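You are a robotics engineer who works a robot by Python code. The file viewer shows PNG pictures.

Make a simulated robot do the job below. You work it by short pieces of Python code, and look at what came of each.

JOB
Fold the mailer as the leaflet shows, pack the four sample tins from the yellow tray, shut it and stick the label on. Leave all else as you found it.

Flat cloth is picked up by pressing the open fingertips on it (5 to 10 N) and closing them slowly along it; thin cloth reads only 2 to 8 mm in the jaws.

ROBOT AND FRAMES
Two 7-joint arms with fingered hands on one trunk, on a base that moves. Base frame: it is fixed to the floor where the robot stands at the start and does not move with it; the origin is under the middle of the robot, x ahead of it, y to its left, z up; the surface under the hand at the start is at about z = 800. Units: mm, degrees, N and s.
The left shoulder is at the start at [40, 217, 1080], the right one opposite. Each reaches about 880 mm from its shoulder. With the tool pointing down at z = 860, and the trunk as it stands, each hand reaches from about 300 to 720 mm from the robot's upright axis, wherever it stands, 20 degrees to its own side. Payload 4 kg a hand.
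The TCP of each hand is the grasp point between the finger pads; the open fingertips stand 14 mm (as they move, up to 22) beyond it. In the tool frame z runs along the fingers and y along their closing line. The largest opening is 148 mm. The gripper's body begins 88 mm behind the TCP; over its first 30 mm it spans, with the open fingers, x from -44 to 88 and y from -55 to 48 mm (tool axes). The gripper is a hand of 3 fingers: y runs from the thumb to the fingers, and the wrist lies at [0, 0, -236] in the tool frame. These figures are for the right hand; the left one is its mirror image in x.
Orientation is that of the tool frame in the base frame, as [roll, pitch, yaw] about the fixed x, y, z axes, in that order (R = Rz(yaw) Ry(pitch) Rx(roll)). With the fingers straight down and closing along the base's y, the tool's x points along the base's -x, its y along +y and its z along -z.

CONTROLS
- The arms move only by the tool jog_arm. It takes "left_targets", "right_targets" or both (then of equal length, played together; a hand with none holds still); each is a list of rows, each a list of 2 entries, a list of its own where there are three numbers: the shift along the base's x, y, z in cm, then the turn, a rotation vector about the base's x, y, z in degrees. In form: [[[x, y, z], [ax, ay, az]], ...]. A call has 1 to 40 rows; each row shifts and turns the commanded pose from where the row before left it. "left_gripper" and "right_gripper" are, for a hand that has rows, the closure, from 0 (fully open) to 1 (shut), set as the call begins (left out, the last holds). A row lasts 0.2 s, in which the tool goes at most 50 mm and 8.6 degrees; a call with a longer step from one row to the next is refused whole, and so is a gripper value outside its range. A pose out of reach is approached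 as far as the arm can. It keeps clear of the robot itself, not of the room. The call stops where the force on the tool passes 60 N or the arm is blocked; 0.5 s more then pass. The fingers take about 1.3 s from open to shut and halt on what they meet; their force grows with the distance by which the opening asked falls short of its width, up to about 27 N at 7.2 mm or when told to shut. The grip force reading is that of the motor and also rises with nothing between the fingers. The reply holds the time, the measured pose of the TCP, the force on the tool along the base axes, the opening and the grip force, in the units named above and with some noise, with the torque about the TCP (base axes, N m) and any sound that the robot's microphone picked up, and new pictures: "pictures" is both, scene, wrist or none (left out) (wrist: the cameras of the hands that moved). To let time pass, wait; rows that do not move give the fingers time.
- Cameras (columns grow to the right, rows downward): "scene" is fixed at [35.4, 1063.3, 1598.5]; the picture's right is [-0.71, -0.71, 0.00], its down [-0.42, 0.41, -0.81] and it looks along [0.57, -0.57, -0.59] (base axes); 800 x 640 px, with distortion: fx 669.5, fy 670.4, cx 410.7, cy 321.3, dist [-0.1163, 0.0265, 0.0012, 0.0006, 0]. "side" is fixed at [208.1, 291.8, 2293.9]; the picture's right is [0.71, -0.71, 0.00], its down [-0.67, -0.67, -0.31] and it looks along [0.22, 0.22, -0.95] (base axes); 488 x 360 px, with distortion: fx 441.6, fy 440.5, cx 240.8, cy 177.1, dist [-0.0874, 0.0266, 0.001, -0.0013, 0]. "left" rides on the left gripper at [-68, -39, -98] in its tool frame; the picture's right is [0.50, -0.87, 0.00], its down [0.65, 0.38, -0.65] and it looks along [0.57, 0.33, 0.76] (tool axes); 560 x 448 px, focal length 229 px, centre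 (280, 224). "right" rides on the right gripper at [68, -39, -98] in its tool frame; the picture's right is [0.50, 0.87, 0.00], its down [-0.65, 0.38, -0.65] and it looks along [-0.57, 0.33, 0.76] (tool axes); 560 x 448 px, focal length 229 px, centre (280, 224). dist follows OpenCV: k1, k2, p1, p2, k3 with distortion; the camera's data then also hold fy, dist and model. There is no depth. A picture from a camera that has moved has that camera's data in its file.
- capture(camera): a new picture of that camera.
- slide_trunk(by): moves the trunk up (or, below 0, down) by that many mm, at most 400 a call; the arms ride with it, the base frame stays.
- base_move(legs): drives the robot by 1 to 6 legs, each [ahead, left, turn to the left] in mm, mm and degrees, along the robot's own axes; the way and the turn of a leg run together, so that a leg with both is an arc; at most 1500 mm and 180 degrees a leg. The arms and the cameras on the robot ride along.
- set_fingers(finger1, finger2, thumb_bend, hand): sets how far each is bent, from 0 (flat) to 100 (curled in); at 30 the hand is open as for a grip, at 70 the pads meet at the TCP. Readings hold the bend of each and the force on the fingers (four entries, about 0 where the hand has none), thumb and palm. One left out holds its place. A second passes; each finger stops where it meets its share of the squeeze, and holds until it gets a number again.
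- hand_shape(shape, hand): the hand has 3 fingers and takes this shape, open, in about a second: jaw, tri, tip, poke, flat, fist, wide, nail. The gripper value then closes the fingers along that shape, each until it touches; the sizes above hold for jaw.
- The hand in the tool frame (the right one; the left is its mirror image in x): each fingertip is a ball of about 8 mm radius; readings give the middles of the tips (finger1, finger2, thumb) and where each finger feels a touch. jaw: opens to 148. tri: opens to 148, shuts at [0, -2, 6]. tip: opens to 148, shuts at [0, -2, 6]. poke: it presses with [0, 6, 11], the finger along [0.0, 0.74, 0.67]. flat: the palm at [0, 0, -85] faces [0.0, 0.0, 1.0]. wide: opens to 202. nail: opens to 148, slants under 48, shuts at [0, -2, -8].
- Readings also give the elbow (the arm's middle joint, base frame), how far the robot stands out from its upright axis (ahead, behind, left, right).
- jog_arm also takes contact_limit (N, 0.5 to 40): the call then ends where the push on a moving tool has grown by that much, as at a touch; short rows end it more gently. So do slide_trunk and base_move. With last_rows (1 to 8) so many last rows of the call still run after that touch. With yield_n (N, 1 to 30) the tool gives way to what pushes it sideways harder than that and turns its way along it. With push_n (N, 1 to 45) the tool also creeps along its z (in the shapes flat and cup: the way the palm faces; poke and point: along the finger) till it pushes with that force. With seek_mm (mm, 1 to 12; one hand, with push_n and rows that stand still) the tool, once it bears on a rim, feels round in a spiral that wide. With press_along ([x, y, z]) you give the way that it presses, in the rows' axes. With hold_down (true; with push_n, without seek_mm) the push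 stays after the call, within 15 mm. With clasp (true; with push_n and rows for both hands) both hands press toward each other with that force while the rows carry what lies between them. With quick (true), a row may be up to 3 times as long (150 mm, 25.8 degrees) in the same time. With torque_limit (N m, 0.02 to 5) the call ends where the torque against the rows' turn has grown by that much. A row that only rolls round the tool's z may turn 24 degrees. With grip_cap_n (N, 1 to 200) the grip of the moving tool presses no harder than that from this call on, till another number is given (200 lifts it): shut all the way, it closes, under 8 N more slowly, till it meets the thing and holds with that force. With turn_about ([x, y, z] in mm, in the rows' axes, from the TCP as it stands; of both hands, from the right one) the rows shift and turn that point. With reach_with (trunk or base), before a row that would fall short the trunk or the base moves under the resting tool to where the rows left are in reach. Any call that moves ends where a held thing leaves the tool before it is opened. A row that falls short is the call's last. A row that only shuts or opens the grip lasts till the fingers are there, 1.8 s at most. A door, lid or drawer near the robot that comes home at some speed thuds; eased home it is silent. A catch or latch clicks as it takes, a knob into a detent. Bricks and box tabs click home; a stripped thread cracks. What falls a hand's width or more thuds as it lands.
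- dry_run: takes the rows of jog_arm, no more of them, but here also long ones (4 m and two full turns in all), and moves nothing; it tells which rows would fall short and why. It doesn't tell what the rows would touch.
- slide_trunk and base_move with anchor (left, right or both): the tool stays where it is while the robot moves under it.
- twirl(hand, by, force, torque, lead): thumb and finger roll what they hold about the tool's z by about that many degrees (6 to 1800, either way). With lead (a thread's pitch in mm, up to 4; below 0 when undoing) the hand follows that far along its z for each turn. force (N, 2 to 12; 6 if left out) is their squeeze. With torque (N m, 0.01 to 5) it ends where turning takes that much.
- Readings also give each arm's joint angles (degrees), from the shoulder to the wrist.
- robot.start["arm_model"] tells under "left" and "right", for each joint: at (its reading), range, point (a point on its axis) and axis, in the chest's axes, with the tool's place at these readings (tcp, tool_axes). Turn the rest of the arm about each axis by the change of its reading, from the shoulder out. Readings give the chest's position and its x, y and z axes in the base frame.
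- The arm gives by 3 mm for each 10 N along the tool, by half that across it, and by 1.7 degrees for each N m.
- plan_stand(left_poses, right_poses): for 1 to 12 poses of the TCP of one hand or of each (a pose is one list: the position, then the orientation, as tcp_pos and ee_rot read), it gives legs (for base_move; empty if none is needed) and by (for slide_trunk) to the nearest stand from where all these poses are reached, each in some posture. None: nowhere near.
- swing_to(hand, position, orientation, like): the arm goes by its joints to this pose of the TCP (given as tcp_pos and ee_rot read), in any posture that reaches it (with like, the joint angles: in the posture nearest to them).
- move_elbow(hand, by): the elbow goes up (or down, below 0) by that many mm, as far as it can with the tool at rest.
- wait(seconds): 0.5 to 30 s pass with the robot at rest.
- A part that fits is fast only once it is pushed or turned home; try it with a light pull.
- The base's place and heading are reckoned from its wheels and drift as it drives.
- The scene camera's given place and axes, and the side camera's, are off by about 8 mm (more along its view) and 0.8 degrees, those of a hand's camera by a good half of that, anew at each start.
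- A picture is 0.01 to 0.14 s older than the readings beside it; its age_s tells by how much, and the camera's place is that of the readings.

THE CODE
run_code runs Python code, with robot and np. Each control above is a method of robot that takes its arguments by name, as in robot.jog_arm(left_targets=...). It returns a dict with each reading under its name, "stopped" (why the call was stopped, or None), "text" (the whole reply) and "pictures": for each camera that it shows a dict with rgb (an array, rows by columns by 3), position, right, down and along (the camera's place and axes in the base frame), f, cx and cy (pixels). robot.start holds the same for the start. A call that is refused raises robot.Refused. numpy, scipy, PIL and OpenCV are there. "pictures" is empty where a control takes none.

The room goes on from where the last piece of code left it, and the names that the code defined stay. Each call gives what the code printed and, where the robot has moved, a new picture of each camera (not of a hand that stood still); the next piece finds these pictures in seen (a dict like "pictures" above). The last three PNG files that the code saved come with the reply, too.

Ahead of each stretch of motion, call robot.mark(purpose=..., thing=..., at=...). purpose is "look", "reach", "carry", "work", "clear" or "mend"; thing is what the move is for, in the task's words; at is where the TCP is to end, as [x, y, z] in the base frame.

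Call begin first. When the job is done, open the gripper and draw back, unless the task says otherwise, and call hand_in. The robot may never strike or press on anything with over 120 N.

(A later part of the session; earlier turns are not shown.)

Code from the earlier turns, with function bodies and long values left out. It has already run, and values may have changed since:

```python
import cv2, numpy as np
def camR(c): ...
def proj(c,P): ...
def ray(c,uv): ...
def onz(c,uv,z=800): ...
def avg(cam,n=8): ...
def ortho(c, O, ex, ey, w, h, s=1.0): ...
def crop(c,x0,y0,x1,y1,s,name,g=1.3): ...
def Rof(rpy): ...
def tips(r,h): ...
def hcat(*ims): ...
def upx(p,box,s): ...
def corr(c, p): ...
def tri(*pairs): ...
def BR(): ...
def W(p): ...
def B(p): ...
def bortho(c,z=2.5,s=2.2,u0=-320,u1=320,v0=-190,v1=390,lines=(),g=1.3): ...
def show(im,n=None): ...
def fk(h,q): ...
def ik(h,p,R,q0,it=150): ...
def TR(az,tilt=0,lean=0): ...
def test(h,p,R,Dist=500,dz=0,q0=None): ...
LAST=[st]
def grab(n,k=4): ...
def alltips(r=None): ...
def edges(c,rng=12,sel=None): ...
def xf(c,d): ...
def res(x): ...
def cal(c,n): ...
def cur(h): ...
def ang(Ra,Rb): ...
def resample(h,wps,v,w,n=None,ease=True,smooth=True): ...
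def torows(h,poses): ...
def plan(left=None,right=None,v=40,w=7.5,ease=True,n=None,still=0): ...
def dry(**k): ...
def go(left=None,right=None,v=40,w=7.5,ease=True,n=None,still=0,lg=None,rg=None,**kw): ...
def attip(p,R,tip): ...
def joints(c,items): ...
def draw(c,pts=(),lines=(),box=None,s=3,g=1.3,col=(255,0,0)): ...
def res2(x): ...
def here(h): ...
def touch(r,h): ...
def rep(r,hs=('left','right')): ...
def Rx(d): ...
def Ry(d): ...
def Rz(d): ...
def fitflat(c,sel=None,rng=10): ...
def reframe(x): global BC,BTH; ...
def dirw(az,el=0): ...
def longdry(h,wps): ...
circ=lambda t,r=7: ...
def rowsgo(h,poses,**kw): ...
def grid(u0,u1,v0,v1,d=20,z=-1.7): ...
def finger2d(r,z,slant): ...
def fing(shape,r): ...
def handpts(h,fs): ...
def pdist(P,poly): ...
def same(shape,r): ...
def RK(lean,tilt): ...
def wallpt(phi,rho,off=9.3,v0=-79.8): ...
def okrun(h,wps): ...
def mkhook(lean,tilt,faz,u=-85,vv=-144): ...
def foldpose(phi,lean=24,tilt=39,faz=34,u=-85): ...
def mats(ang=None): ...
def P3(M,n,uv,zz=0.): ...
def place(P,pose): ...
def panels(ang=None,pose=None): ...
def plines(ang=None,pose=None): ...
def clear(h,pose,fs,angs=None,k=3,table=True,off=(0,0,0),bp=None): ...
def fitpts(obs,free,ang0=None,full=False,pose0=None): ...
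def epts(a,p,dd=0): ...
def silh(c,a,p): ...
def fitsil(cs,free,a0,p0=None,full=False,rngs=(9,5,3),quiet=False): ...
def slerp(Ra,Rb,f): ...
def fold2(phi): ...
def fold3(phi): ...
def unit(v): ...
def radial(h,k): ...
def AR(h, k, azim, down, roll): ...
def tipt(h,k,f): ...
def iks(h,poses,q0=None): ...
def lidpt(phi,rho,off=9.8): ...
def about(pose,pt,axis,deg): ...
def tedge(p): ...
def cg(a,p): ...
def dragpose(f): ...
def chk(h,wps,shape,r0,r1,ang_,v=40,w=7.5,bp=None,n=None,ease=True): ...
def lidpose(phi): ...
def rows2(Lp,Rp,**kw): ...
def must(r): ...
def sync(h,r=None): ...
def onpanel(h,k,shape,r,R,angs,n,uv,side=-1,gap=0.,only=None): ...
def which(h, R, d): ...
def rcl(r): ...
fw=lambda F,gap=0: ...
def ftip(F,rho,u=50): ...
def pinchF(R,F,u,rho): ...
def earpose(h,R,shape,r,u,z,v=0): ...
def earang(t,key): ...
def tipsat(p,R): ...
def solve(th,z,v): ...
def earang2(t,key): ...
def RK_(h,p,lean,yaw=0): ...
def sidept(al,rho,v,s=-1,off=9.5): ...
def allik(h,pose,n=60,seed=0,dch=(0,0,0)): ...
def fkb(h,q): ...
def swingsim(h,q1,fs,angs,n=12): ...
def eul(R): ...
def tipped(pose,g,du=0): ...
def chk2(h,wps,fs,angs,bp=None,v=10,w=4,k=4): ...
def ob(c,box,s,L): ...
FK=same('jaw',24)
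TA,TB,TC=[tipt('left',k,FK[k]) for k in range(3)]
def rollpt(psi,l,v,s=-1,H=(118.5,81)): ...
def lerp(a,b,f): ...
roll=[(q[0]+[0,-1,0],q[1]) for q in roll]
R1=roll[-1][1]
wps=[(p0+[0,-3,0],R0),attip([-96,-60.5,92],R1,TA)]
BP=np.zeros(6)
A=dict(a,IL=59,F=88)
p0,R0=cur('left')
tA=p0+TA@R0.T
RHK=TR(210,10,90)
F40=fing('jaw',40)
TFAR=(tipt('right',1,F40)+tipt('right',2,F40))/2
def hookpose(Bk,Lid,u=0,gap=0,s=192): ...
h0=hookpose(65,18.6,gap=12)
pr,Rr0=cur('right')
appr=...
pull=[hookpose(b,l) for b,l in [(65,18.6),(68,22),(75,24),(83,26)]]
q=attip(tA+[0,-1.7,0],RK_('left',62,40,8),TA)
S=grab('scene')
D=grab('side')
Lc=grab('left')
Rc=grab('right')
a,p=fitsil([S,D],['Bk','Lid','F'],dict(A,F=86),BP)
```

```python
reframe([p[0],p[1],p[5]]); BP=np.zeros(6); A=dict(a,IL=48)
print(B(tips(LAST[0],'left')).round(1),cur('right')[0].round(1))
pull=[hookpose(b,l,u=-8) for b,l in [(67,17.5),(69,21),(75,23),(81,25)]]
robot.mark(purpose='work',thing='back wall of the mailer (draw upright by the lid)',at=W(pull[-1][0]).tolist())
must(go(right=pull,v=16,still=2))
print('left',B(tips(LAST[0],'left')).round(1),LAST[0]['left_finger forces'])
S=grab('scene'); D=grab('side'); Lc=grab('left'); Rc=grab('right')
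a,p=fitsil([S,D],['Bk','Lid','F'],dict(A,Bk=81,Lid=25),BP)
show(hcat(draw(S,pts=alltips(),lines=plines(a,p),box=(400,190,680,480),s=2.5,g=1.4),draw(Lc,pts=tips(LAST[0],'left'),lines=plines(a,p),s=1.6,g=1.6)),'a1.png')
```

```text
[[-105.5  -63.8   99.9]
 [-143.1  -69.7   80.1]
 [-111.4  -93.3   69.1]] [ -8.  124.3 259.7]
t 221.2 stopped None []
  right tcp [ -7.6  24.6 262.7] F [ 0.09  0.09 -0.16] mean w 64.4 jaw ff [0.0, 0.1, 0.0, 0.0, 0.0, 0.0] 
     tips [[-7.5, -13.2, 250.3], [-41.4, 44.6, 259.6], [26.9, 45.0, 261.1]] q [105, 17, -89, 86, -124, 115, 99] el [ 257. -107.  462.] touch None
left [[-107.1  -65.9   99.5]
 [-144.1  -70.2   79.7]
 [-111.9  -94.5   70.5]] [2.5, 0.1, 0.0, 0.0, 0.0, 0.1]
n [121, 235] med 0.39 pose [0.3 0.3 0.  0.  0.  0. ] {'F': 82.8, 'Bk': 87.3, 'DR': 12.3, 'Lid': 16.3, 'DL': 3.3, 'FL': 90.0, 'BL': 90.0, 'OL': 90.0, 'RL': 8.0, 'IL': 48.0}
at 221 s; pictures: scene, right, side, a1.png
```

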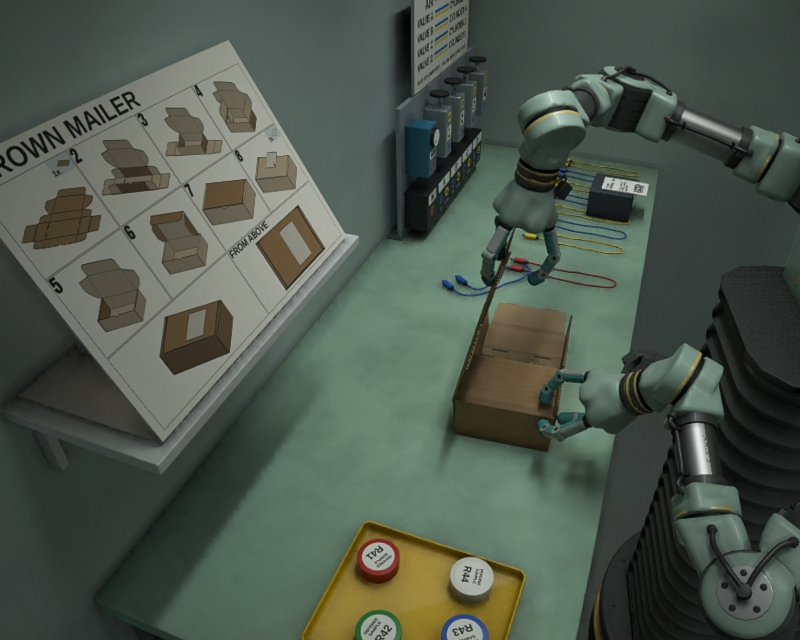

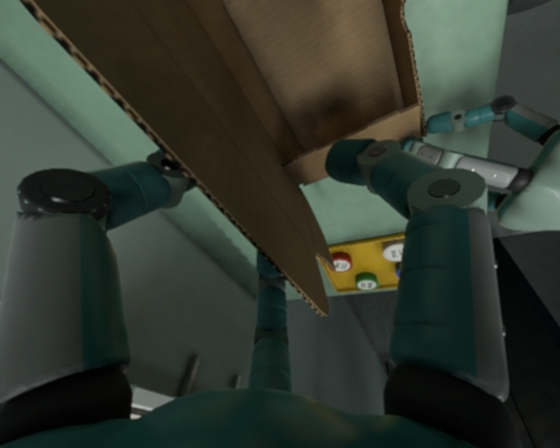

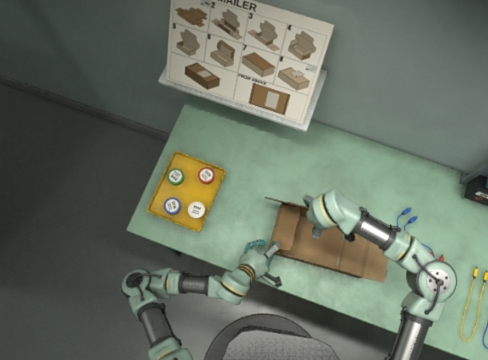

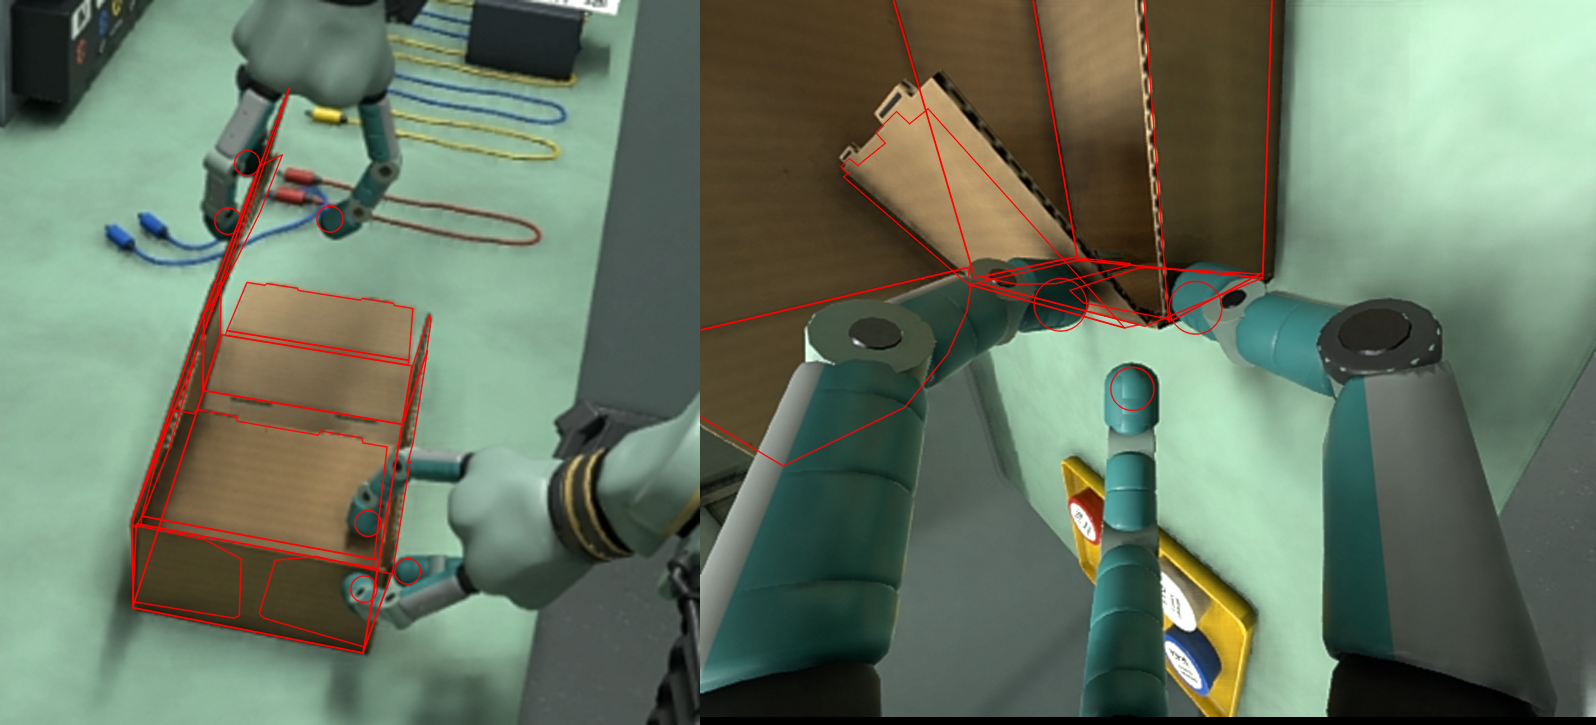

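```python
A=dict(a); sync('left')
def forkpose(h,zA,p_,le,yw,uB,vC,r=24):
    f=fing('jaw',r); s=-1 if h=='left' else 1; R=RK_(h,p_,le,yw); T=np.array([tipt(h,k,f) for k in range(3)])@R.T
    return np.array([s*uB-T[1,0],vC-T[2,1],zA-T[0,2]]),R
des=[forkpose('left',*x) for x in [(91,68,36,8,139,-90.5),(78,76,30,8,135,-89),(62,83,25,7,132,-88.5),(46,88,20,6,131,-88),(36,90,18,6,131,-88)]]
for q,(rl,il) in zip(des,[(20,70),(25,100),(35,112),(45,112),(45,115)]):
    print((q[0]+np.array([TA,TB,TC])@q[1].T).round().tolist(),clear('left',q,FK,dict(A,F=89,RL=rl,IL=il),k=6))
print(okrun('left',des))
robot.mark(purpose='work',thing='left inner wall of the mailer (roll over)',at=W(des[-1][0]).tolist())
r=go(left=des[:3],v=5,w=2.5,ease=False,contact_limit=12)
print(np.array(r['left_force'])@BR(),r['left_fingertips'],r['left_bend'])
S=grab('scene'); D=grab('side'); Lc=grab('left'); Rc=grab('right')
a,p=fitsil([S,D],['Bk','Lid','F'],dict(A,F=87,RL=35,IL=112),BP)
show(hcat(draw(S,pts=alltips(),lines=plines(a,p),box=(430,330,610,470),s=4.5,g=1.6),draw(Lc,pts=tips(LAST[0],'left'),lines=plines(a,p),box=(60,40,400,300),s=2.5,g=1.8)),'a1.png')
```

```text
[[-101.0, -60.0, 91.0], [-139.0, -65.0, 75.0], [-108.0, -90.0, 64.0]] [('f0tip/IL', -0.5), ('f2tip/F', 3.0), ('f2tip/FL', 6.2), ('f2tip/OL', 8.6), ('f1tip/OL', 8.9), ('f1tip/RL', 8.9)]
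[[-95.0, -56.0, 78.0], [-135.0, -62.0, 68.0], [-106.0, -89.0, 56.0]] [('f0tip/IL', 0.1), ('f2tip/F', 1.6), ('f1tip/OL', 4.9), ('f2tip/FL', 6.2), ('f1tip/RL', 6.7), ('f1tip/FL', 7.4)]
[[-91.0, -54.0, 62.0], [-132.0, -59.0, 57.0], [-106.0, -88.0, 44.0]] [('f0tip/IL', 1.0), ('f2tip/F', 1.3), ('f1tip/OL', 1.9), ('f1tip/FL', 4.4), ('f2tip/FL', 6.4), ('f2tip/OL', 8.8)]
[[-90.0, -52.0, 46.0], [-131.0, -57.0, 45.0], [-106.0, -88.0, 33.0]] [('f0tip/IL', 0.5), ('f1tip/OL', 0.9), ('f2tip/F', 1.0), ('f1tip/FL', 3.4), ('f2tip/FL', 5.7), ('f2tip/OL', 8.0)]
[[-90.0, -52.0, 36.0], [-131.0, -56.0, 36.0], [-107.0, -88.0, 25.0]] [('f0tip/IL', -0.8), ('f1tip/OL', 0.9), ('f2tip/F', 1.2), ('f1tip/FL', 3.4), ('f2tip/FL', 5.6), ('f2tip/OL', 7.7)]
OK
t 224.1 stopped None []
  left tcp [-107.6  -68.5   60.6] F [ 2.03 -1.49  5.3 ]  w 32.1 wide ff [4.7, 0.0, 0.0, 0.0, 1.3, 0.0] 
     tips [[-85.3, -51.1, 62.2], [-129.7, -57.8, 57.9], [-103.2, -87.4, 45.3]] q [64, 28, -77, 124, 84, -117, 127] el [-389. -236.  221.] touch [(0, [-87.6, -44.6, 55.7], [-2.3, 6.5, -6.4]), (2, [-102.8, -81.4, 45.5], [0.4, 6.0, 0.2])]
[ 2.03 -1.49  5.3 ] [[-24.2, 12.7, 7.4], [20.9, 11.9, 5.8], [-0.3, -24.0, 5.8]] [59.0, 61.0, 61.0]
n [141, 224] med 0.56 pose [-0.3  1.3  0.   0.   0.  -0.5] {'F': 83.4, 'Bk': 88.2, 'DR': 12.3, 'Lid': 14.7, 'DL': 3.3, 'FL': 90.0, 'BL': 90.0, 'OL': 90.0, 'RL': 35.0, 'IL': 112.0}
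at 224 s; pictures: scene, left, side, a1.png
```

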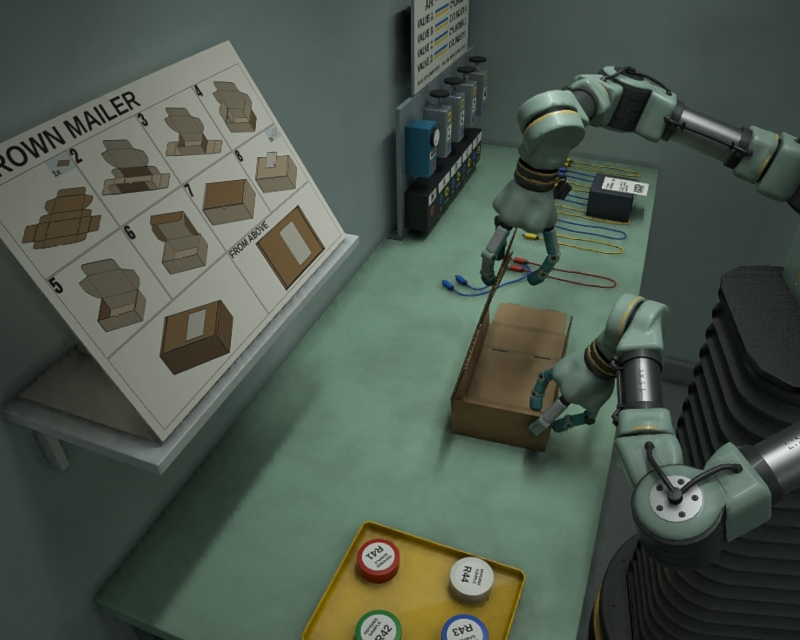

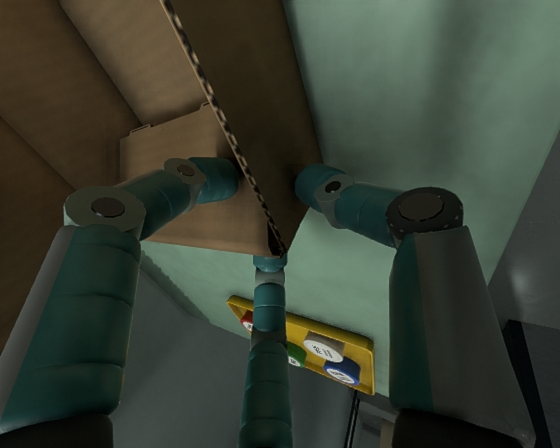

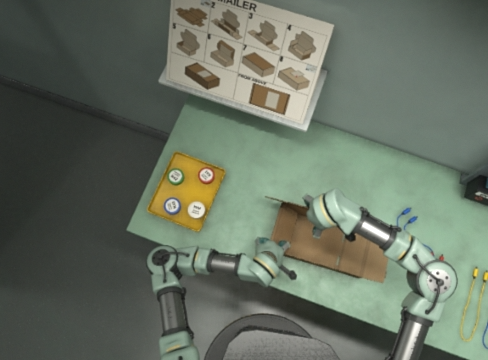

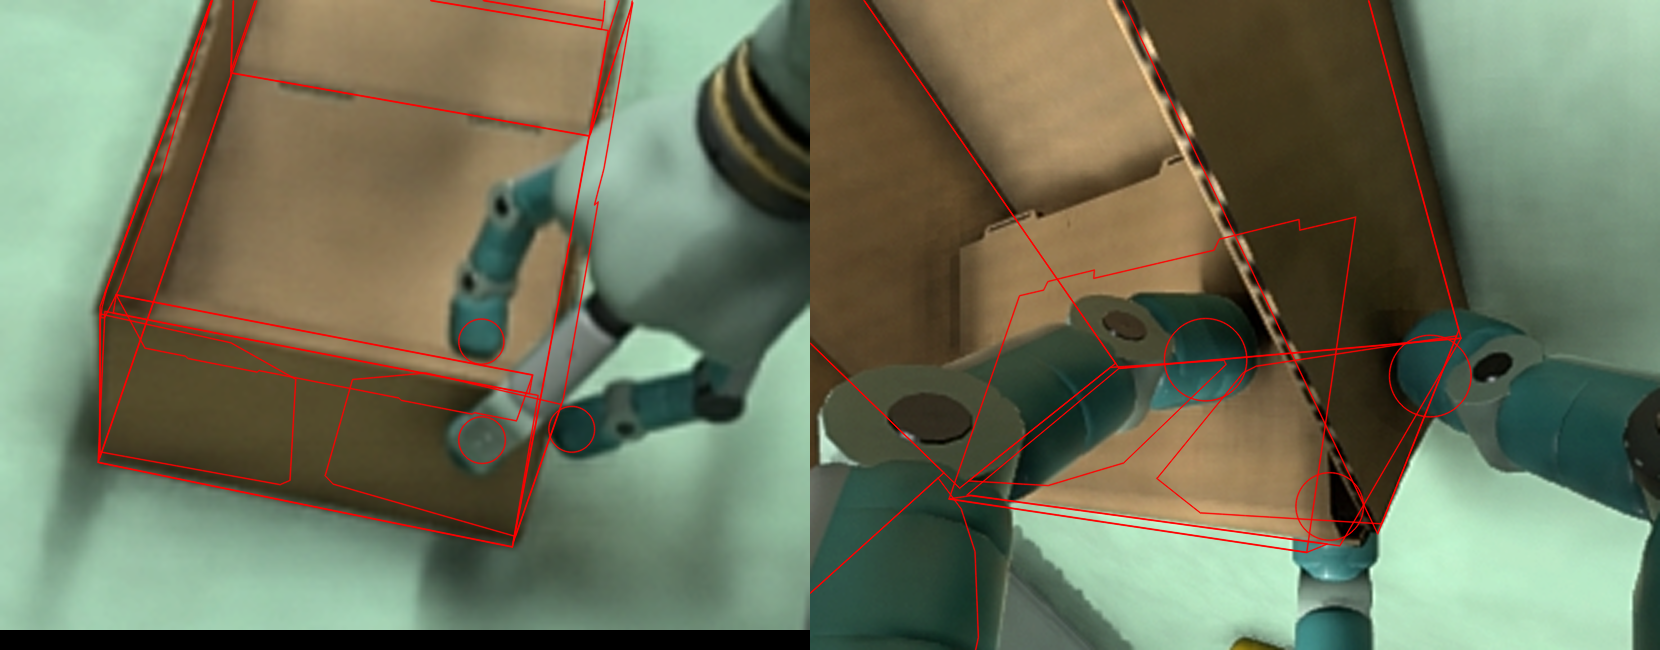

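```python
des2=[(q[0]+[-2,0,0],q[1]) for q in des[3:]]
r=go(left=des2,v=5,w=2.5,ease=False,contact_limit=14)
print(np.array(r['left_force'])@BR(),r['left_fingertips'],r['left_bend'])
S=grab('scene'); D=grab('side'); Lc=grab('left'); Rc=grab('right')
a=dict(A,F=88,RL=45,IL=112,Bk=88,Lid=15)
show(hcat(draw(S,pts=alltips(),lines=plines(a,p),box=(430,330,610,470),s=4.5,g=1.6),draw(Lc,pts=tips(LAST[0],'left'),lines=plines(a,p),box=(60,40,400,300),s=2.5,g=1.8)),'a1.png')
show(draw(Rc,box=(250,60,480,220),s=4,g=2.2),'a2.png')
```

```text
t 226.0 stopped None []
  left tcp [-109.2  -67.9   37.7] F [0.55 0.15 1.  ]  w 32.6 wide ff [2.3, 1.2, 0.1, 0.0, 0.0, 0.0] 
     tips [[-91.4, -54.8, 35.4], [-131.4, -57.1, 35.8], [-106.6, -88.8, 24.7]] q [66, 24, -80, 115, 93, -120, 125] el [-366. -218.  232.] touch [(0, [-95.8, -51.2, 29.8], [-4.4, 3.6, -5.6]), (1, [-124.8, -57.1, 35.5], [6.5, 0.1, -0.3])]
[0.55 0.15 1.  ] [[-19.1, 9.9, 5.6], [20.9, 11.9, 5.8], [-0.3, -24.0, 5.8]] [63.0, 61.0, 61.0]
at 226 s; pictures: scene, left, side, a1.png, a2.png
```

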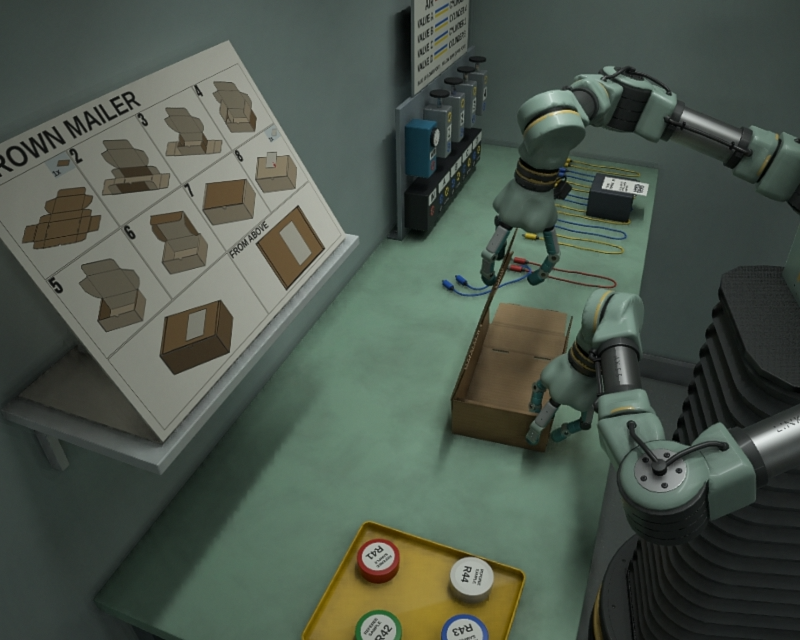

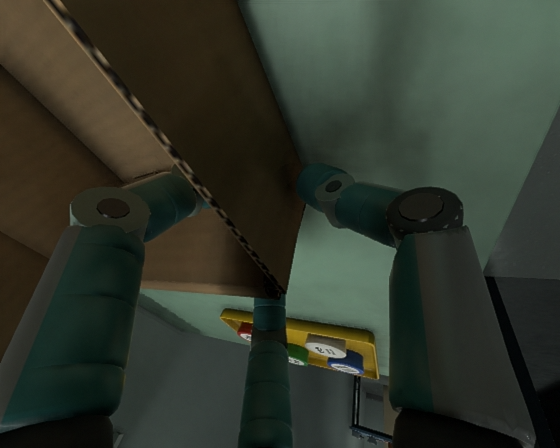

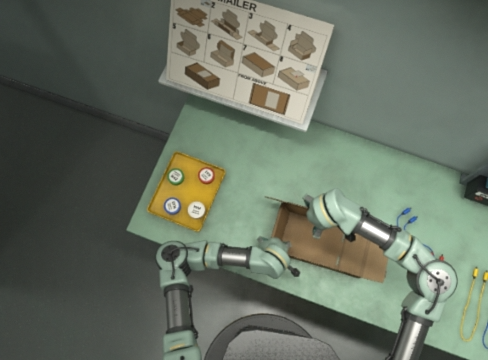

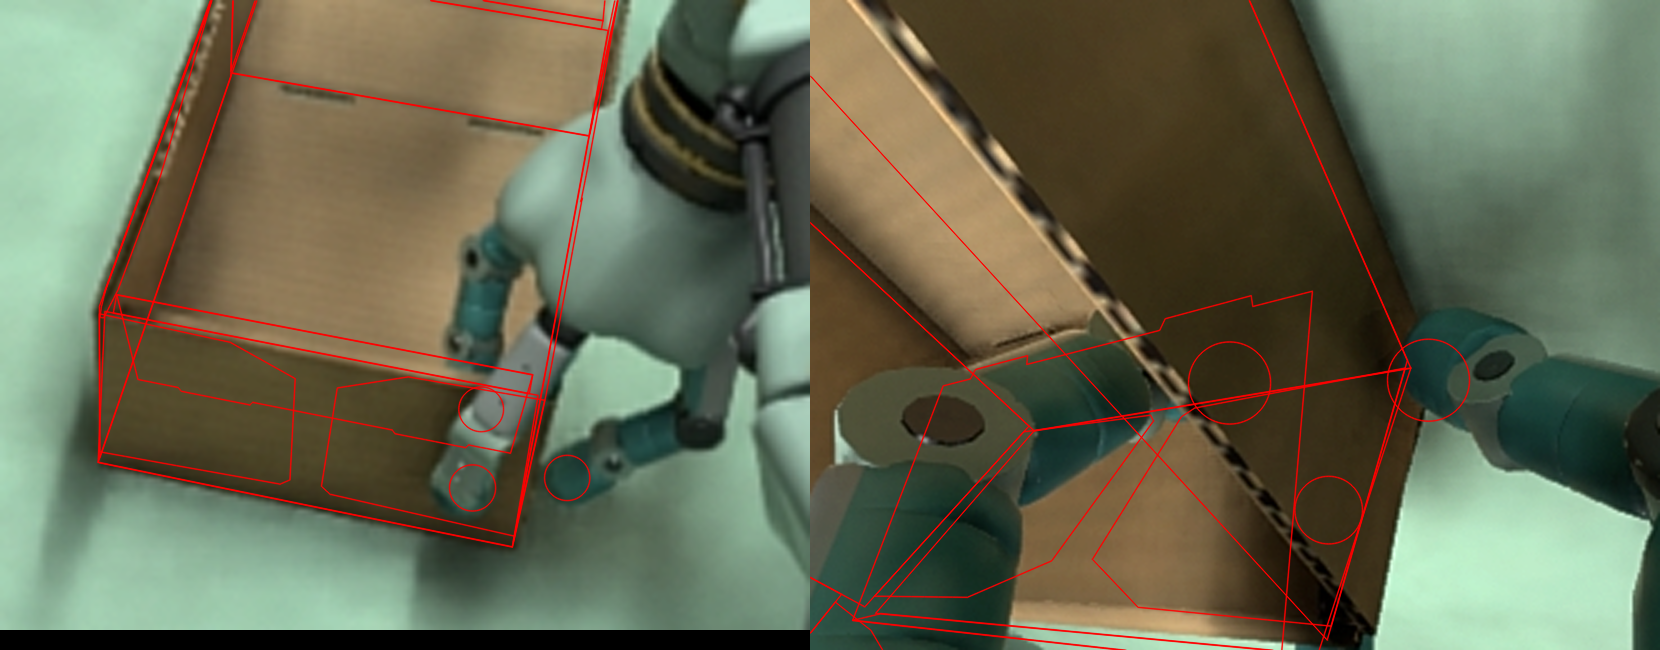

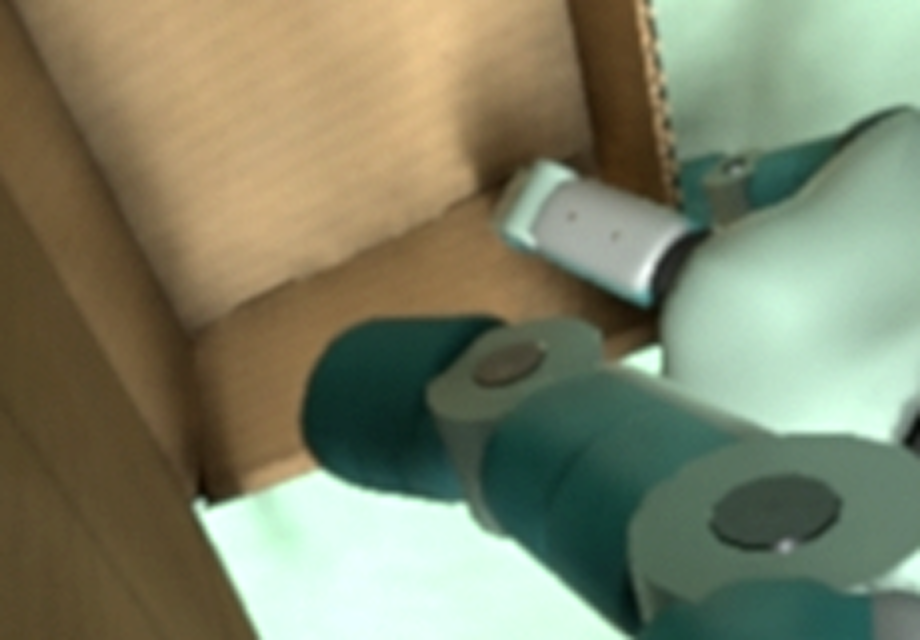

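```python
p0,R0=cur('left')
robot.mark(purpose='work',thing='left inner wall of the mailer (press out till the tabs click)',at=W(p0+[-7,-7,0]).tolist())
r=go(left=[(p0+[-7,-7,0],R0)],n=9,still=5,ease=False,lg=1.0,grip_cap_n=12)
print(np.array(r['left_force'])@BR(),r['left_fingertips'],r['left_bend'],r['left_finger_force'])
S=grab('scene'); D=grab('side'); Lc=grab('left'); Rc=grab('right')
a,p=fitsil([S,D],['Bk','Lid','F'],dict(A,F=88,RL=70,IL=110,Bk=88,Lid=15),BP)
show(hcat(draw(S,pts=alltips(),lines=plines(a,p),box=(430,330,610,470),s=4.5,g=1.6),draw(Rc,box=(250,60,480,220),s=3.6,g=2.2)),'a1.png')
```

```text
t 229.7 stopped None []
  left tcp [-117.6  -72.9   36.3] F [ 0.43 -0.    1.26] mean w 28.1 wide ff [7.3, 7.1, 0.0, 0.0, 2.6, 0.1] 
     tips [[-102.4, -61.6, 35.4], [-136.8, -62.8, 34.7], [-116.2, -88.5, 26.6]] q [66, 26, -81, 117, 93, -120, 125] el [-378. -224.  234.] touch [(0, [-106.5, -58.0, 29.2], [-4.1, 3.6, -6.3]), (1, [-132.2, -63.5, 34.2], [4.6, -0.7, -0.5]), (2, [-116.4, -81.4, 26.6], [-0.3, 7.2, -0.0])]
[0.59 0.24 0.5 ] [[-16.3, 8.9, 3.8], [18.0, 11.0, 5.2], [0.2, -17.9, 4.4]] [65.0, 63.0, 63.0] 8.7
n [146, 198] med 0.62 pose [-9.7 -1.1  0.   0.   0.   0.3] {'F': 90.1, 'Bk': 87.8, 'DR': 12.3, 'Lid': 15.7, 'DL': 3.3, 'FL': 90.0, 'BL': 90.0, 'OL': 90.0, 'RL': 70.0, 'IL': 110.0}
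at 230 s; pictures: scene, left, side, a1.png
```

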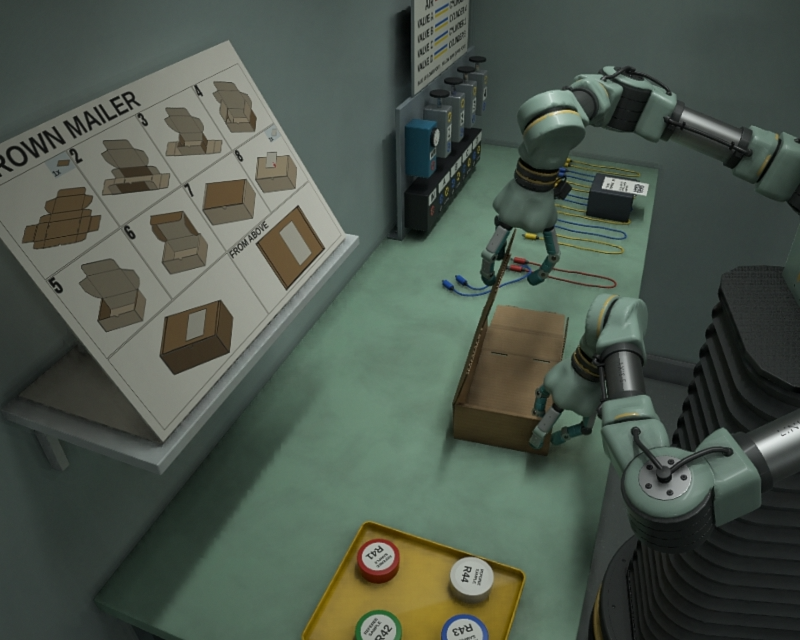

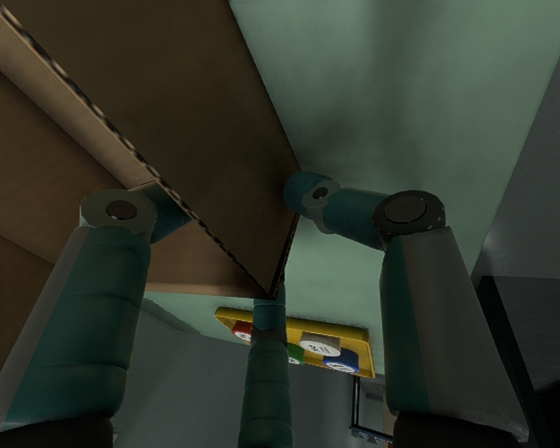

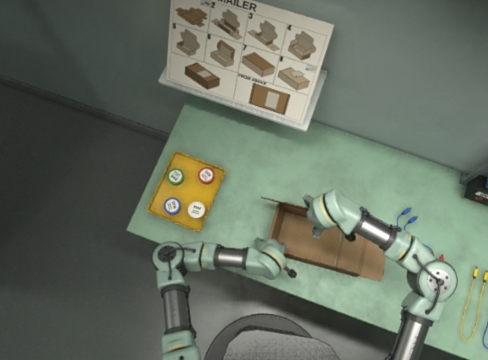

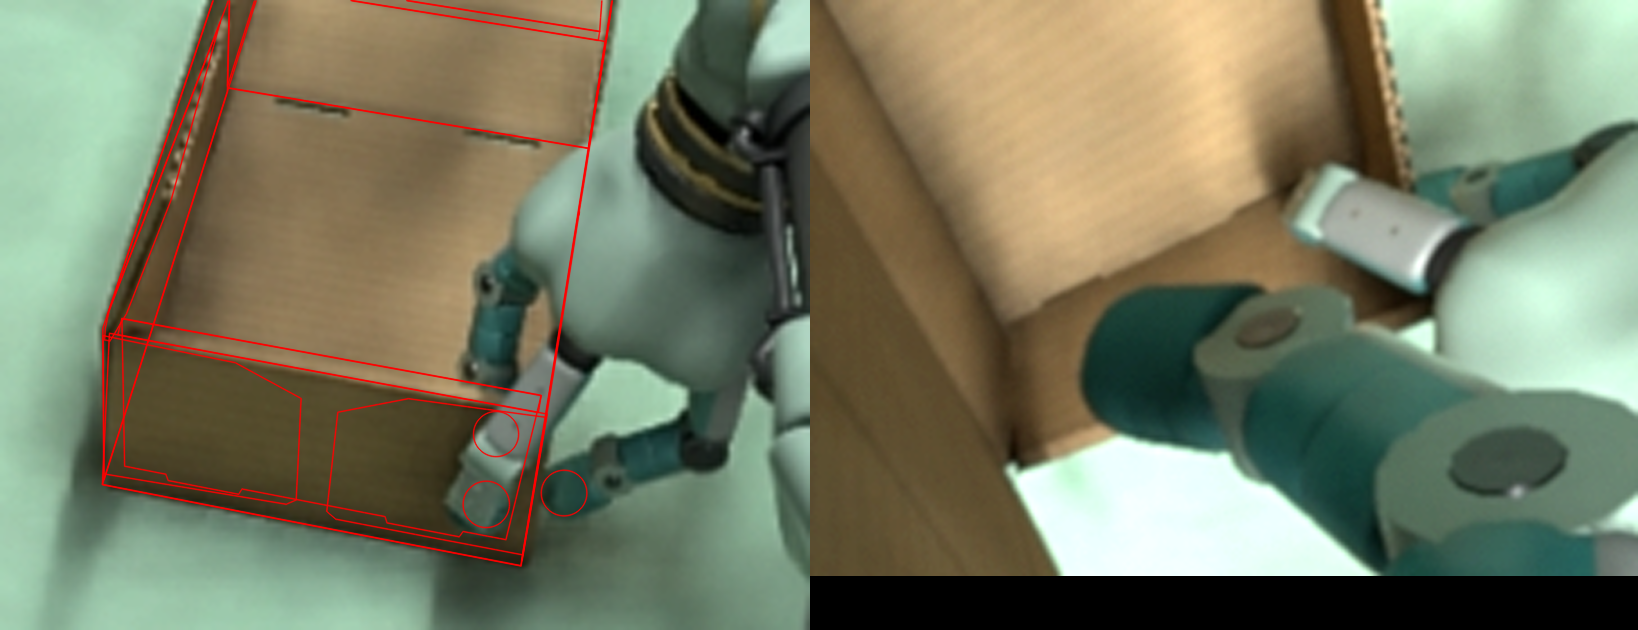

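```python
print(LAST[0]['text'][:1200])
reframe([p[0],p[1],p[5]]); BP=np.zeros(6); A=dict(a)
def only(a,names,p=None): 
    P=panels(a,p); return [W(np.r_[P[n],P[n][:1]]) for n in names]
ims=[]
for rl,il in [(40,130),(100,68)]:
    ims.append(draw(Rc,lines=only(dict(A,RL=rl,IL=il),['IL','RL','floor']),box=(280,80,450,200),s=5,g=2.4))
show(hcat(*ims),'a1.png')
ims=[]
for rl,il in [(40,130),(100,68)]:
    ims.append(draw(S,lines=only(dict(A,RL=rl,IL=il),['RL','OL']),box=(445,390,555,460),s=8,g=1.8))
show(hcat(*ims),'a2.png')
show(hcat(draw(S,box=(445,390,515,440),s=12,g=1.8),draw(Lc,box=(110,160,330,320),s=3.8,g=3)),'a3.png')
```

```text
clock: 229.7
left_tcp_pos: [407.0, 395.4, 838.3]
left_ee_rot: [162.1, 0.1, 125.5]
left_force: [0.5, -0.4, 0.5]
left_mean force: [0.21, -0.38, 1.26]
left_wrist_torque: [-0.04, -0.01, -0.06]
left_grip_width: 28.1
left_finger_force: 8.7
left_shape: wide
left_bend: [65.0, 63.0, 63.0]
left_finger forces: [7.3, 7.1, 0.0, 0.0, 2.6, 0.1]
left_fingertips: [[-16.3, 8.9, 3.8], [18.0, 11.0, 5.2], [0.2, -17.9, 4.4]]
left_touch: [[-12.6, 10.8, 11.0], [13.5, 9.7, 5.3], [-0.3, -11.1, 6.6]]
left_joint angles: [66.2, 25.6, -80.6, 117.1, 92.6, -119.6, 124.9]
left_elbow: [147.9, 547.7, 1036.2]
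right_tcp_pos: [547.6, 347.0, 1065.2]
right_ee_rot: [-175.0, 8.5, -120.3]
right_force: [0.7, -0.6, 0.1]
right_mean force: [-0.1, 0.22, -0.14]
right_wrist_torque: [-0.01, 0.0, 0.03]
right_grip_width: 64.5
right_finger_force: 0.1
right_shape: jaw
right_bend: [52.0, 53.0, 53.0]
right_finger forces: [0.1, 0.0, 0.1, 0.0, 0.0, 0.0]
right_fingertips: [[34.2, 19.5, 5.7], [-33.5, 19.8, 6.4], [-0.1, -39.8, 5.2]]
right_joint angles: [105.3, 17.2, -89.3, 86.5, -123.8, 115.0, 98.7]
right_elbow: [561.4, 52.7, 1264.4]
left joints allow a turn about the tool's z of: [300.0, -40.0]
trunk travel left (down, up): [-339.0, 166.0]
r
at 230 s; pictures: a1.png, a2.png, a3.png
```

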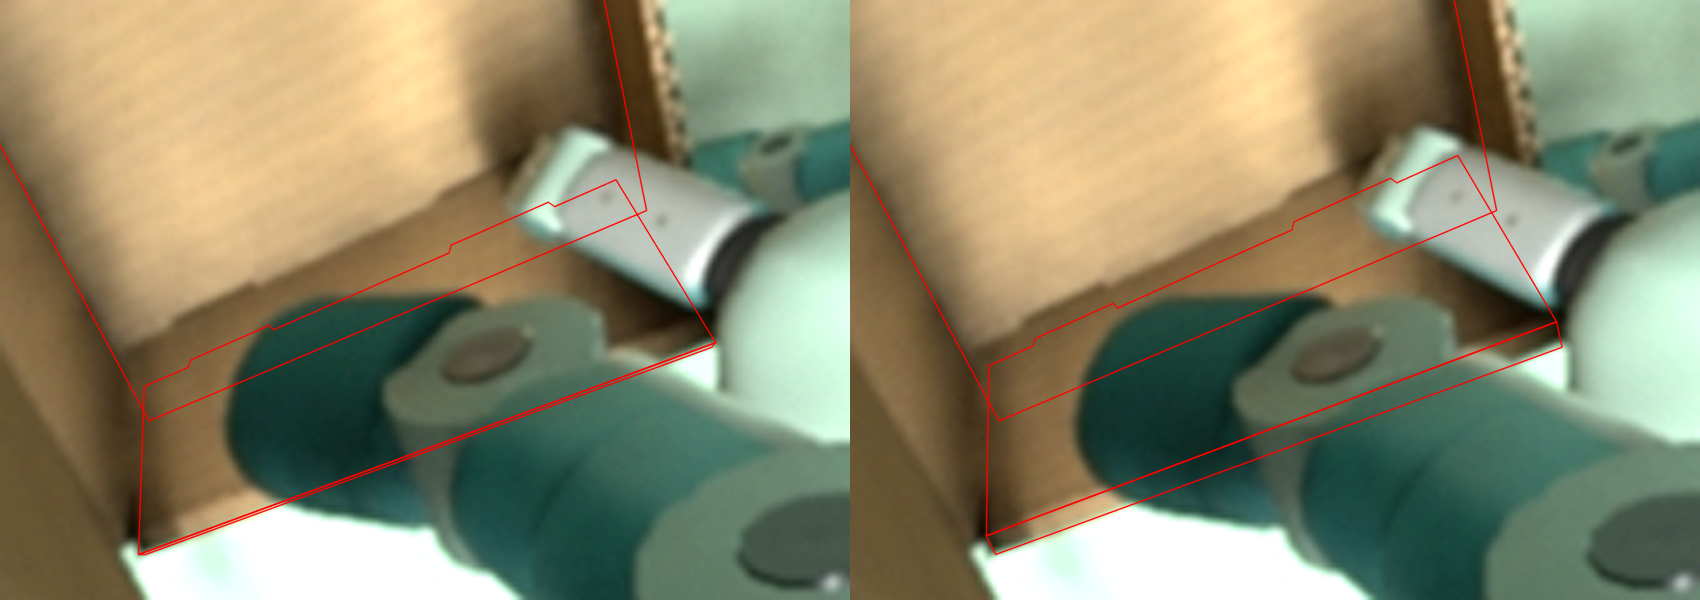

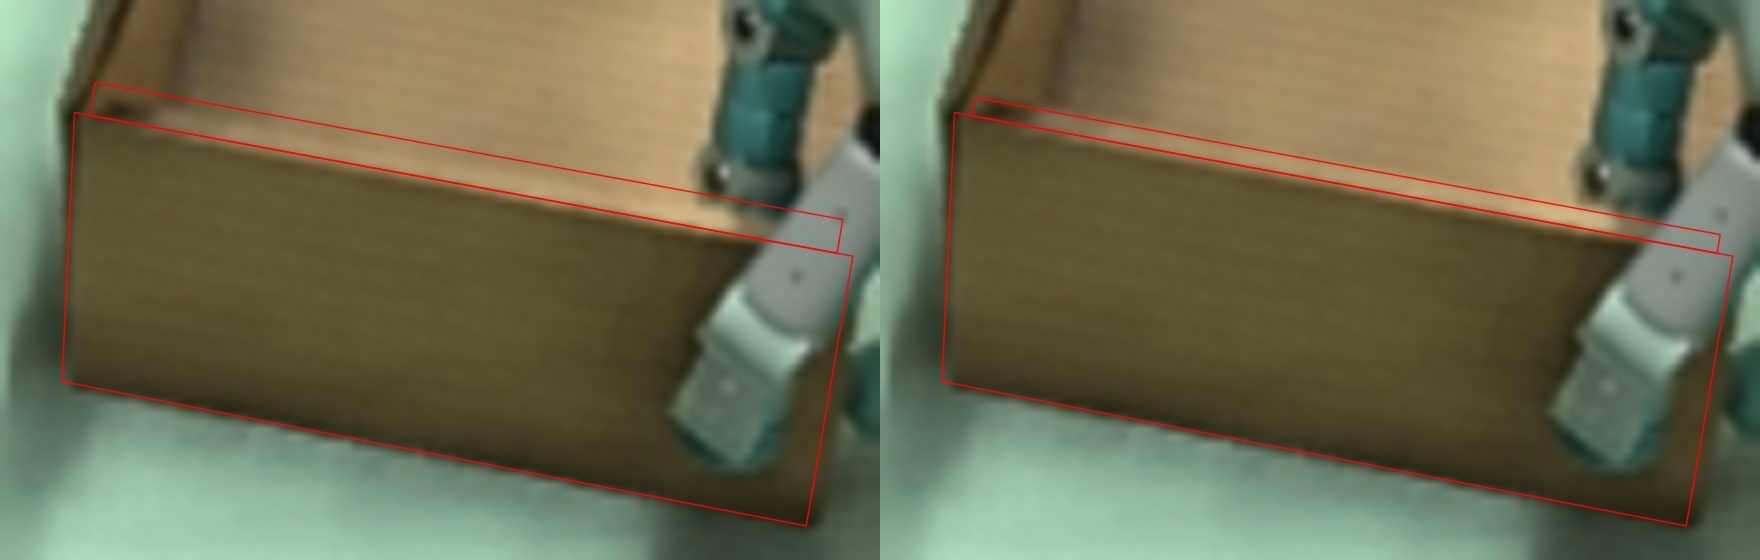

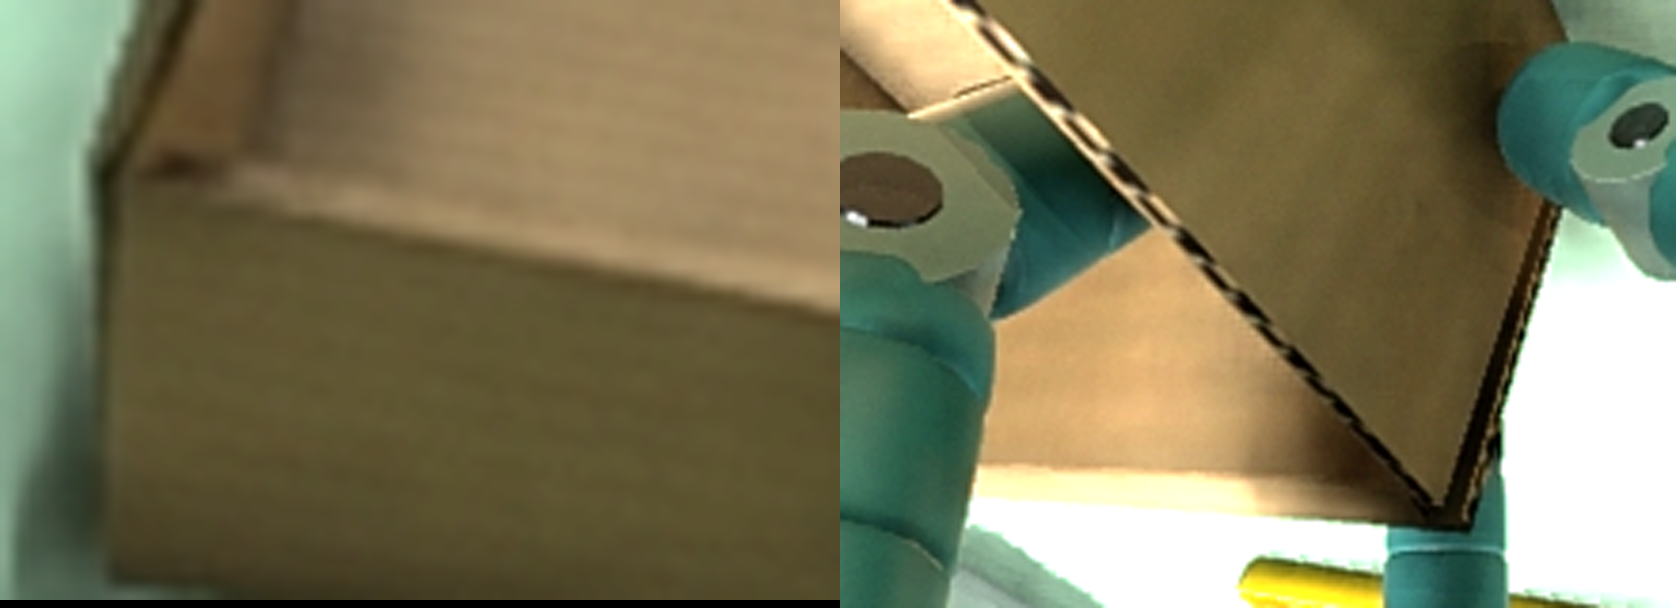

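```python
sync('left'); p0,R0=cur('left')
r=go(left=[(p0+[0,0,-1],Ry(-5)@R0)],n=6,still=6,ease=False,lg=1.0,grip_cap_n=22)
print(np.array(r['left_force'])@BR(),r['left_fingertips'],r['left_bend'],r['left_finger_force'])
S=grab('scene'); D=grab('side'); Lc=grab('left'); Rc=grab('right')
a,p=fitsil([S,D],['Bk','Lid','F'],dict(A,F=90,RL=90,IL=90,Bk=88,Lid=15),BP)
show(hcat(draw(S,pts=alltips(),lines=plines(a,p),box=(430,330,610,470),s=4.5,g=1.6),draw(Rc,lines=only(a,['IL','RL','floor'],p),box=(280,80,450,200),s=5,g=2.4)),'a1.png')
```

```text
t 232.2 stopped None []
  left tcp [-109.7  -72.8   35. ] F [-0.07 -0.4   0.99] mean w 26.8 wide ff [11.2, 14.5, 0.1, 0.0, 7.1, 0.1] 
     tips [[-94.8, -61.0, 34.2], [-127.7, -62.8, 32.9], [-108.2, -85.5, 27.8]] q [64, 28, -77, 118, 90, -115, 120] el [-383. -233.  225.] touch [(0, [-99.0, -58.8, 29.3], [-4.2, 2.2, -4.9]), (1, [-122.7, -63.2, 32.3], [4.9, -0.4, -0.6]), (2, [-108.9, -80.4, 27.5], [-0.7, 5.0, -0.2])]
[-0.27 -0.07  0.6 ] [[-15.9, 9.2, 5.1], [17.0, 11.0, 4.1], [0.4, -14.3, 3.1]] [65.0, 64.0, 64.0] 15.5
n [141, 199] med 0.62 pose [-0.   1.   0.   0.   0.   0.5] {'F': 90.4, 'Bk': 88.2, 'DR': 12.3, 'Lid': 15.2, 'DL': 3.3, 'FL': 90.0, 'BL': 90.0, 'OL': 90.0, 'RL': 90.0, 'IL': 90.0}
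at 232 s; pictures: scene, left, side, a1.png
```

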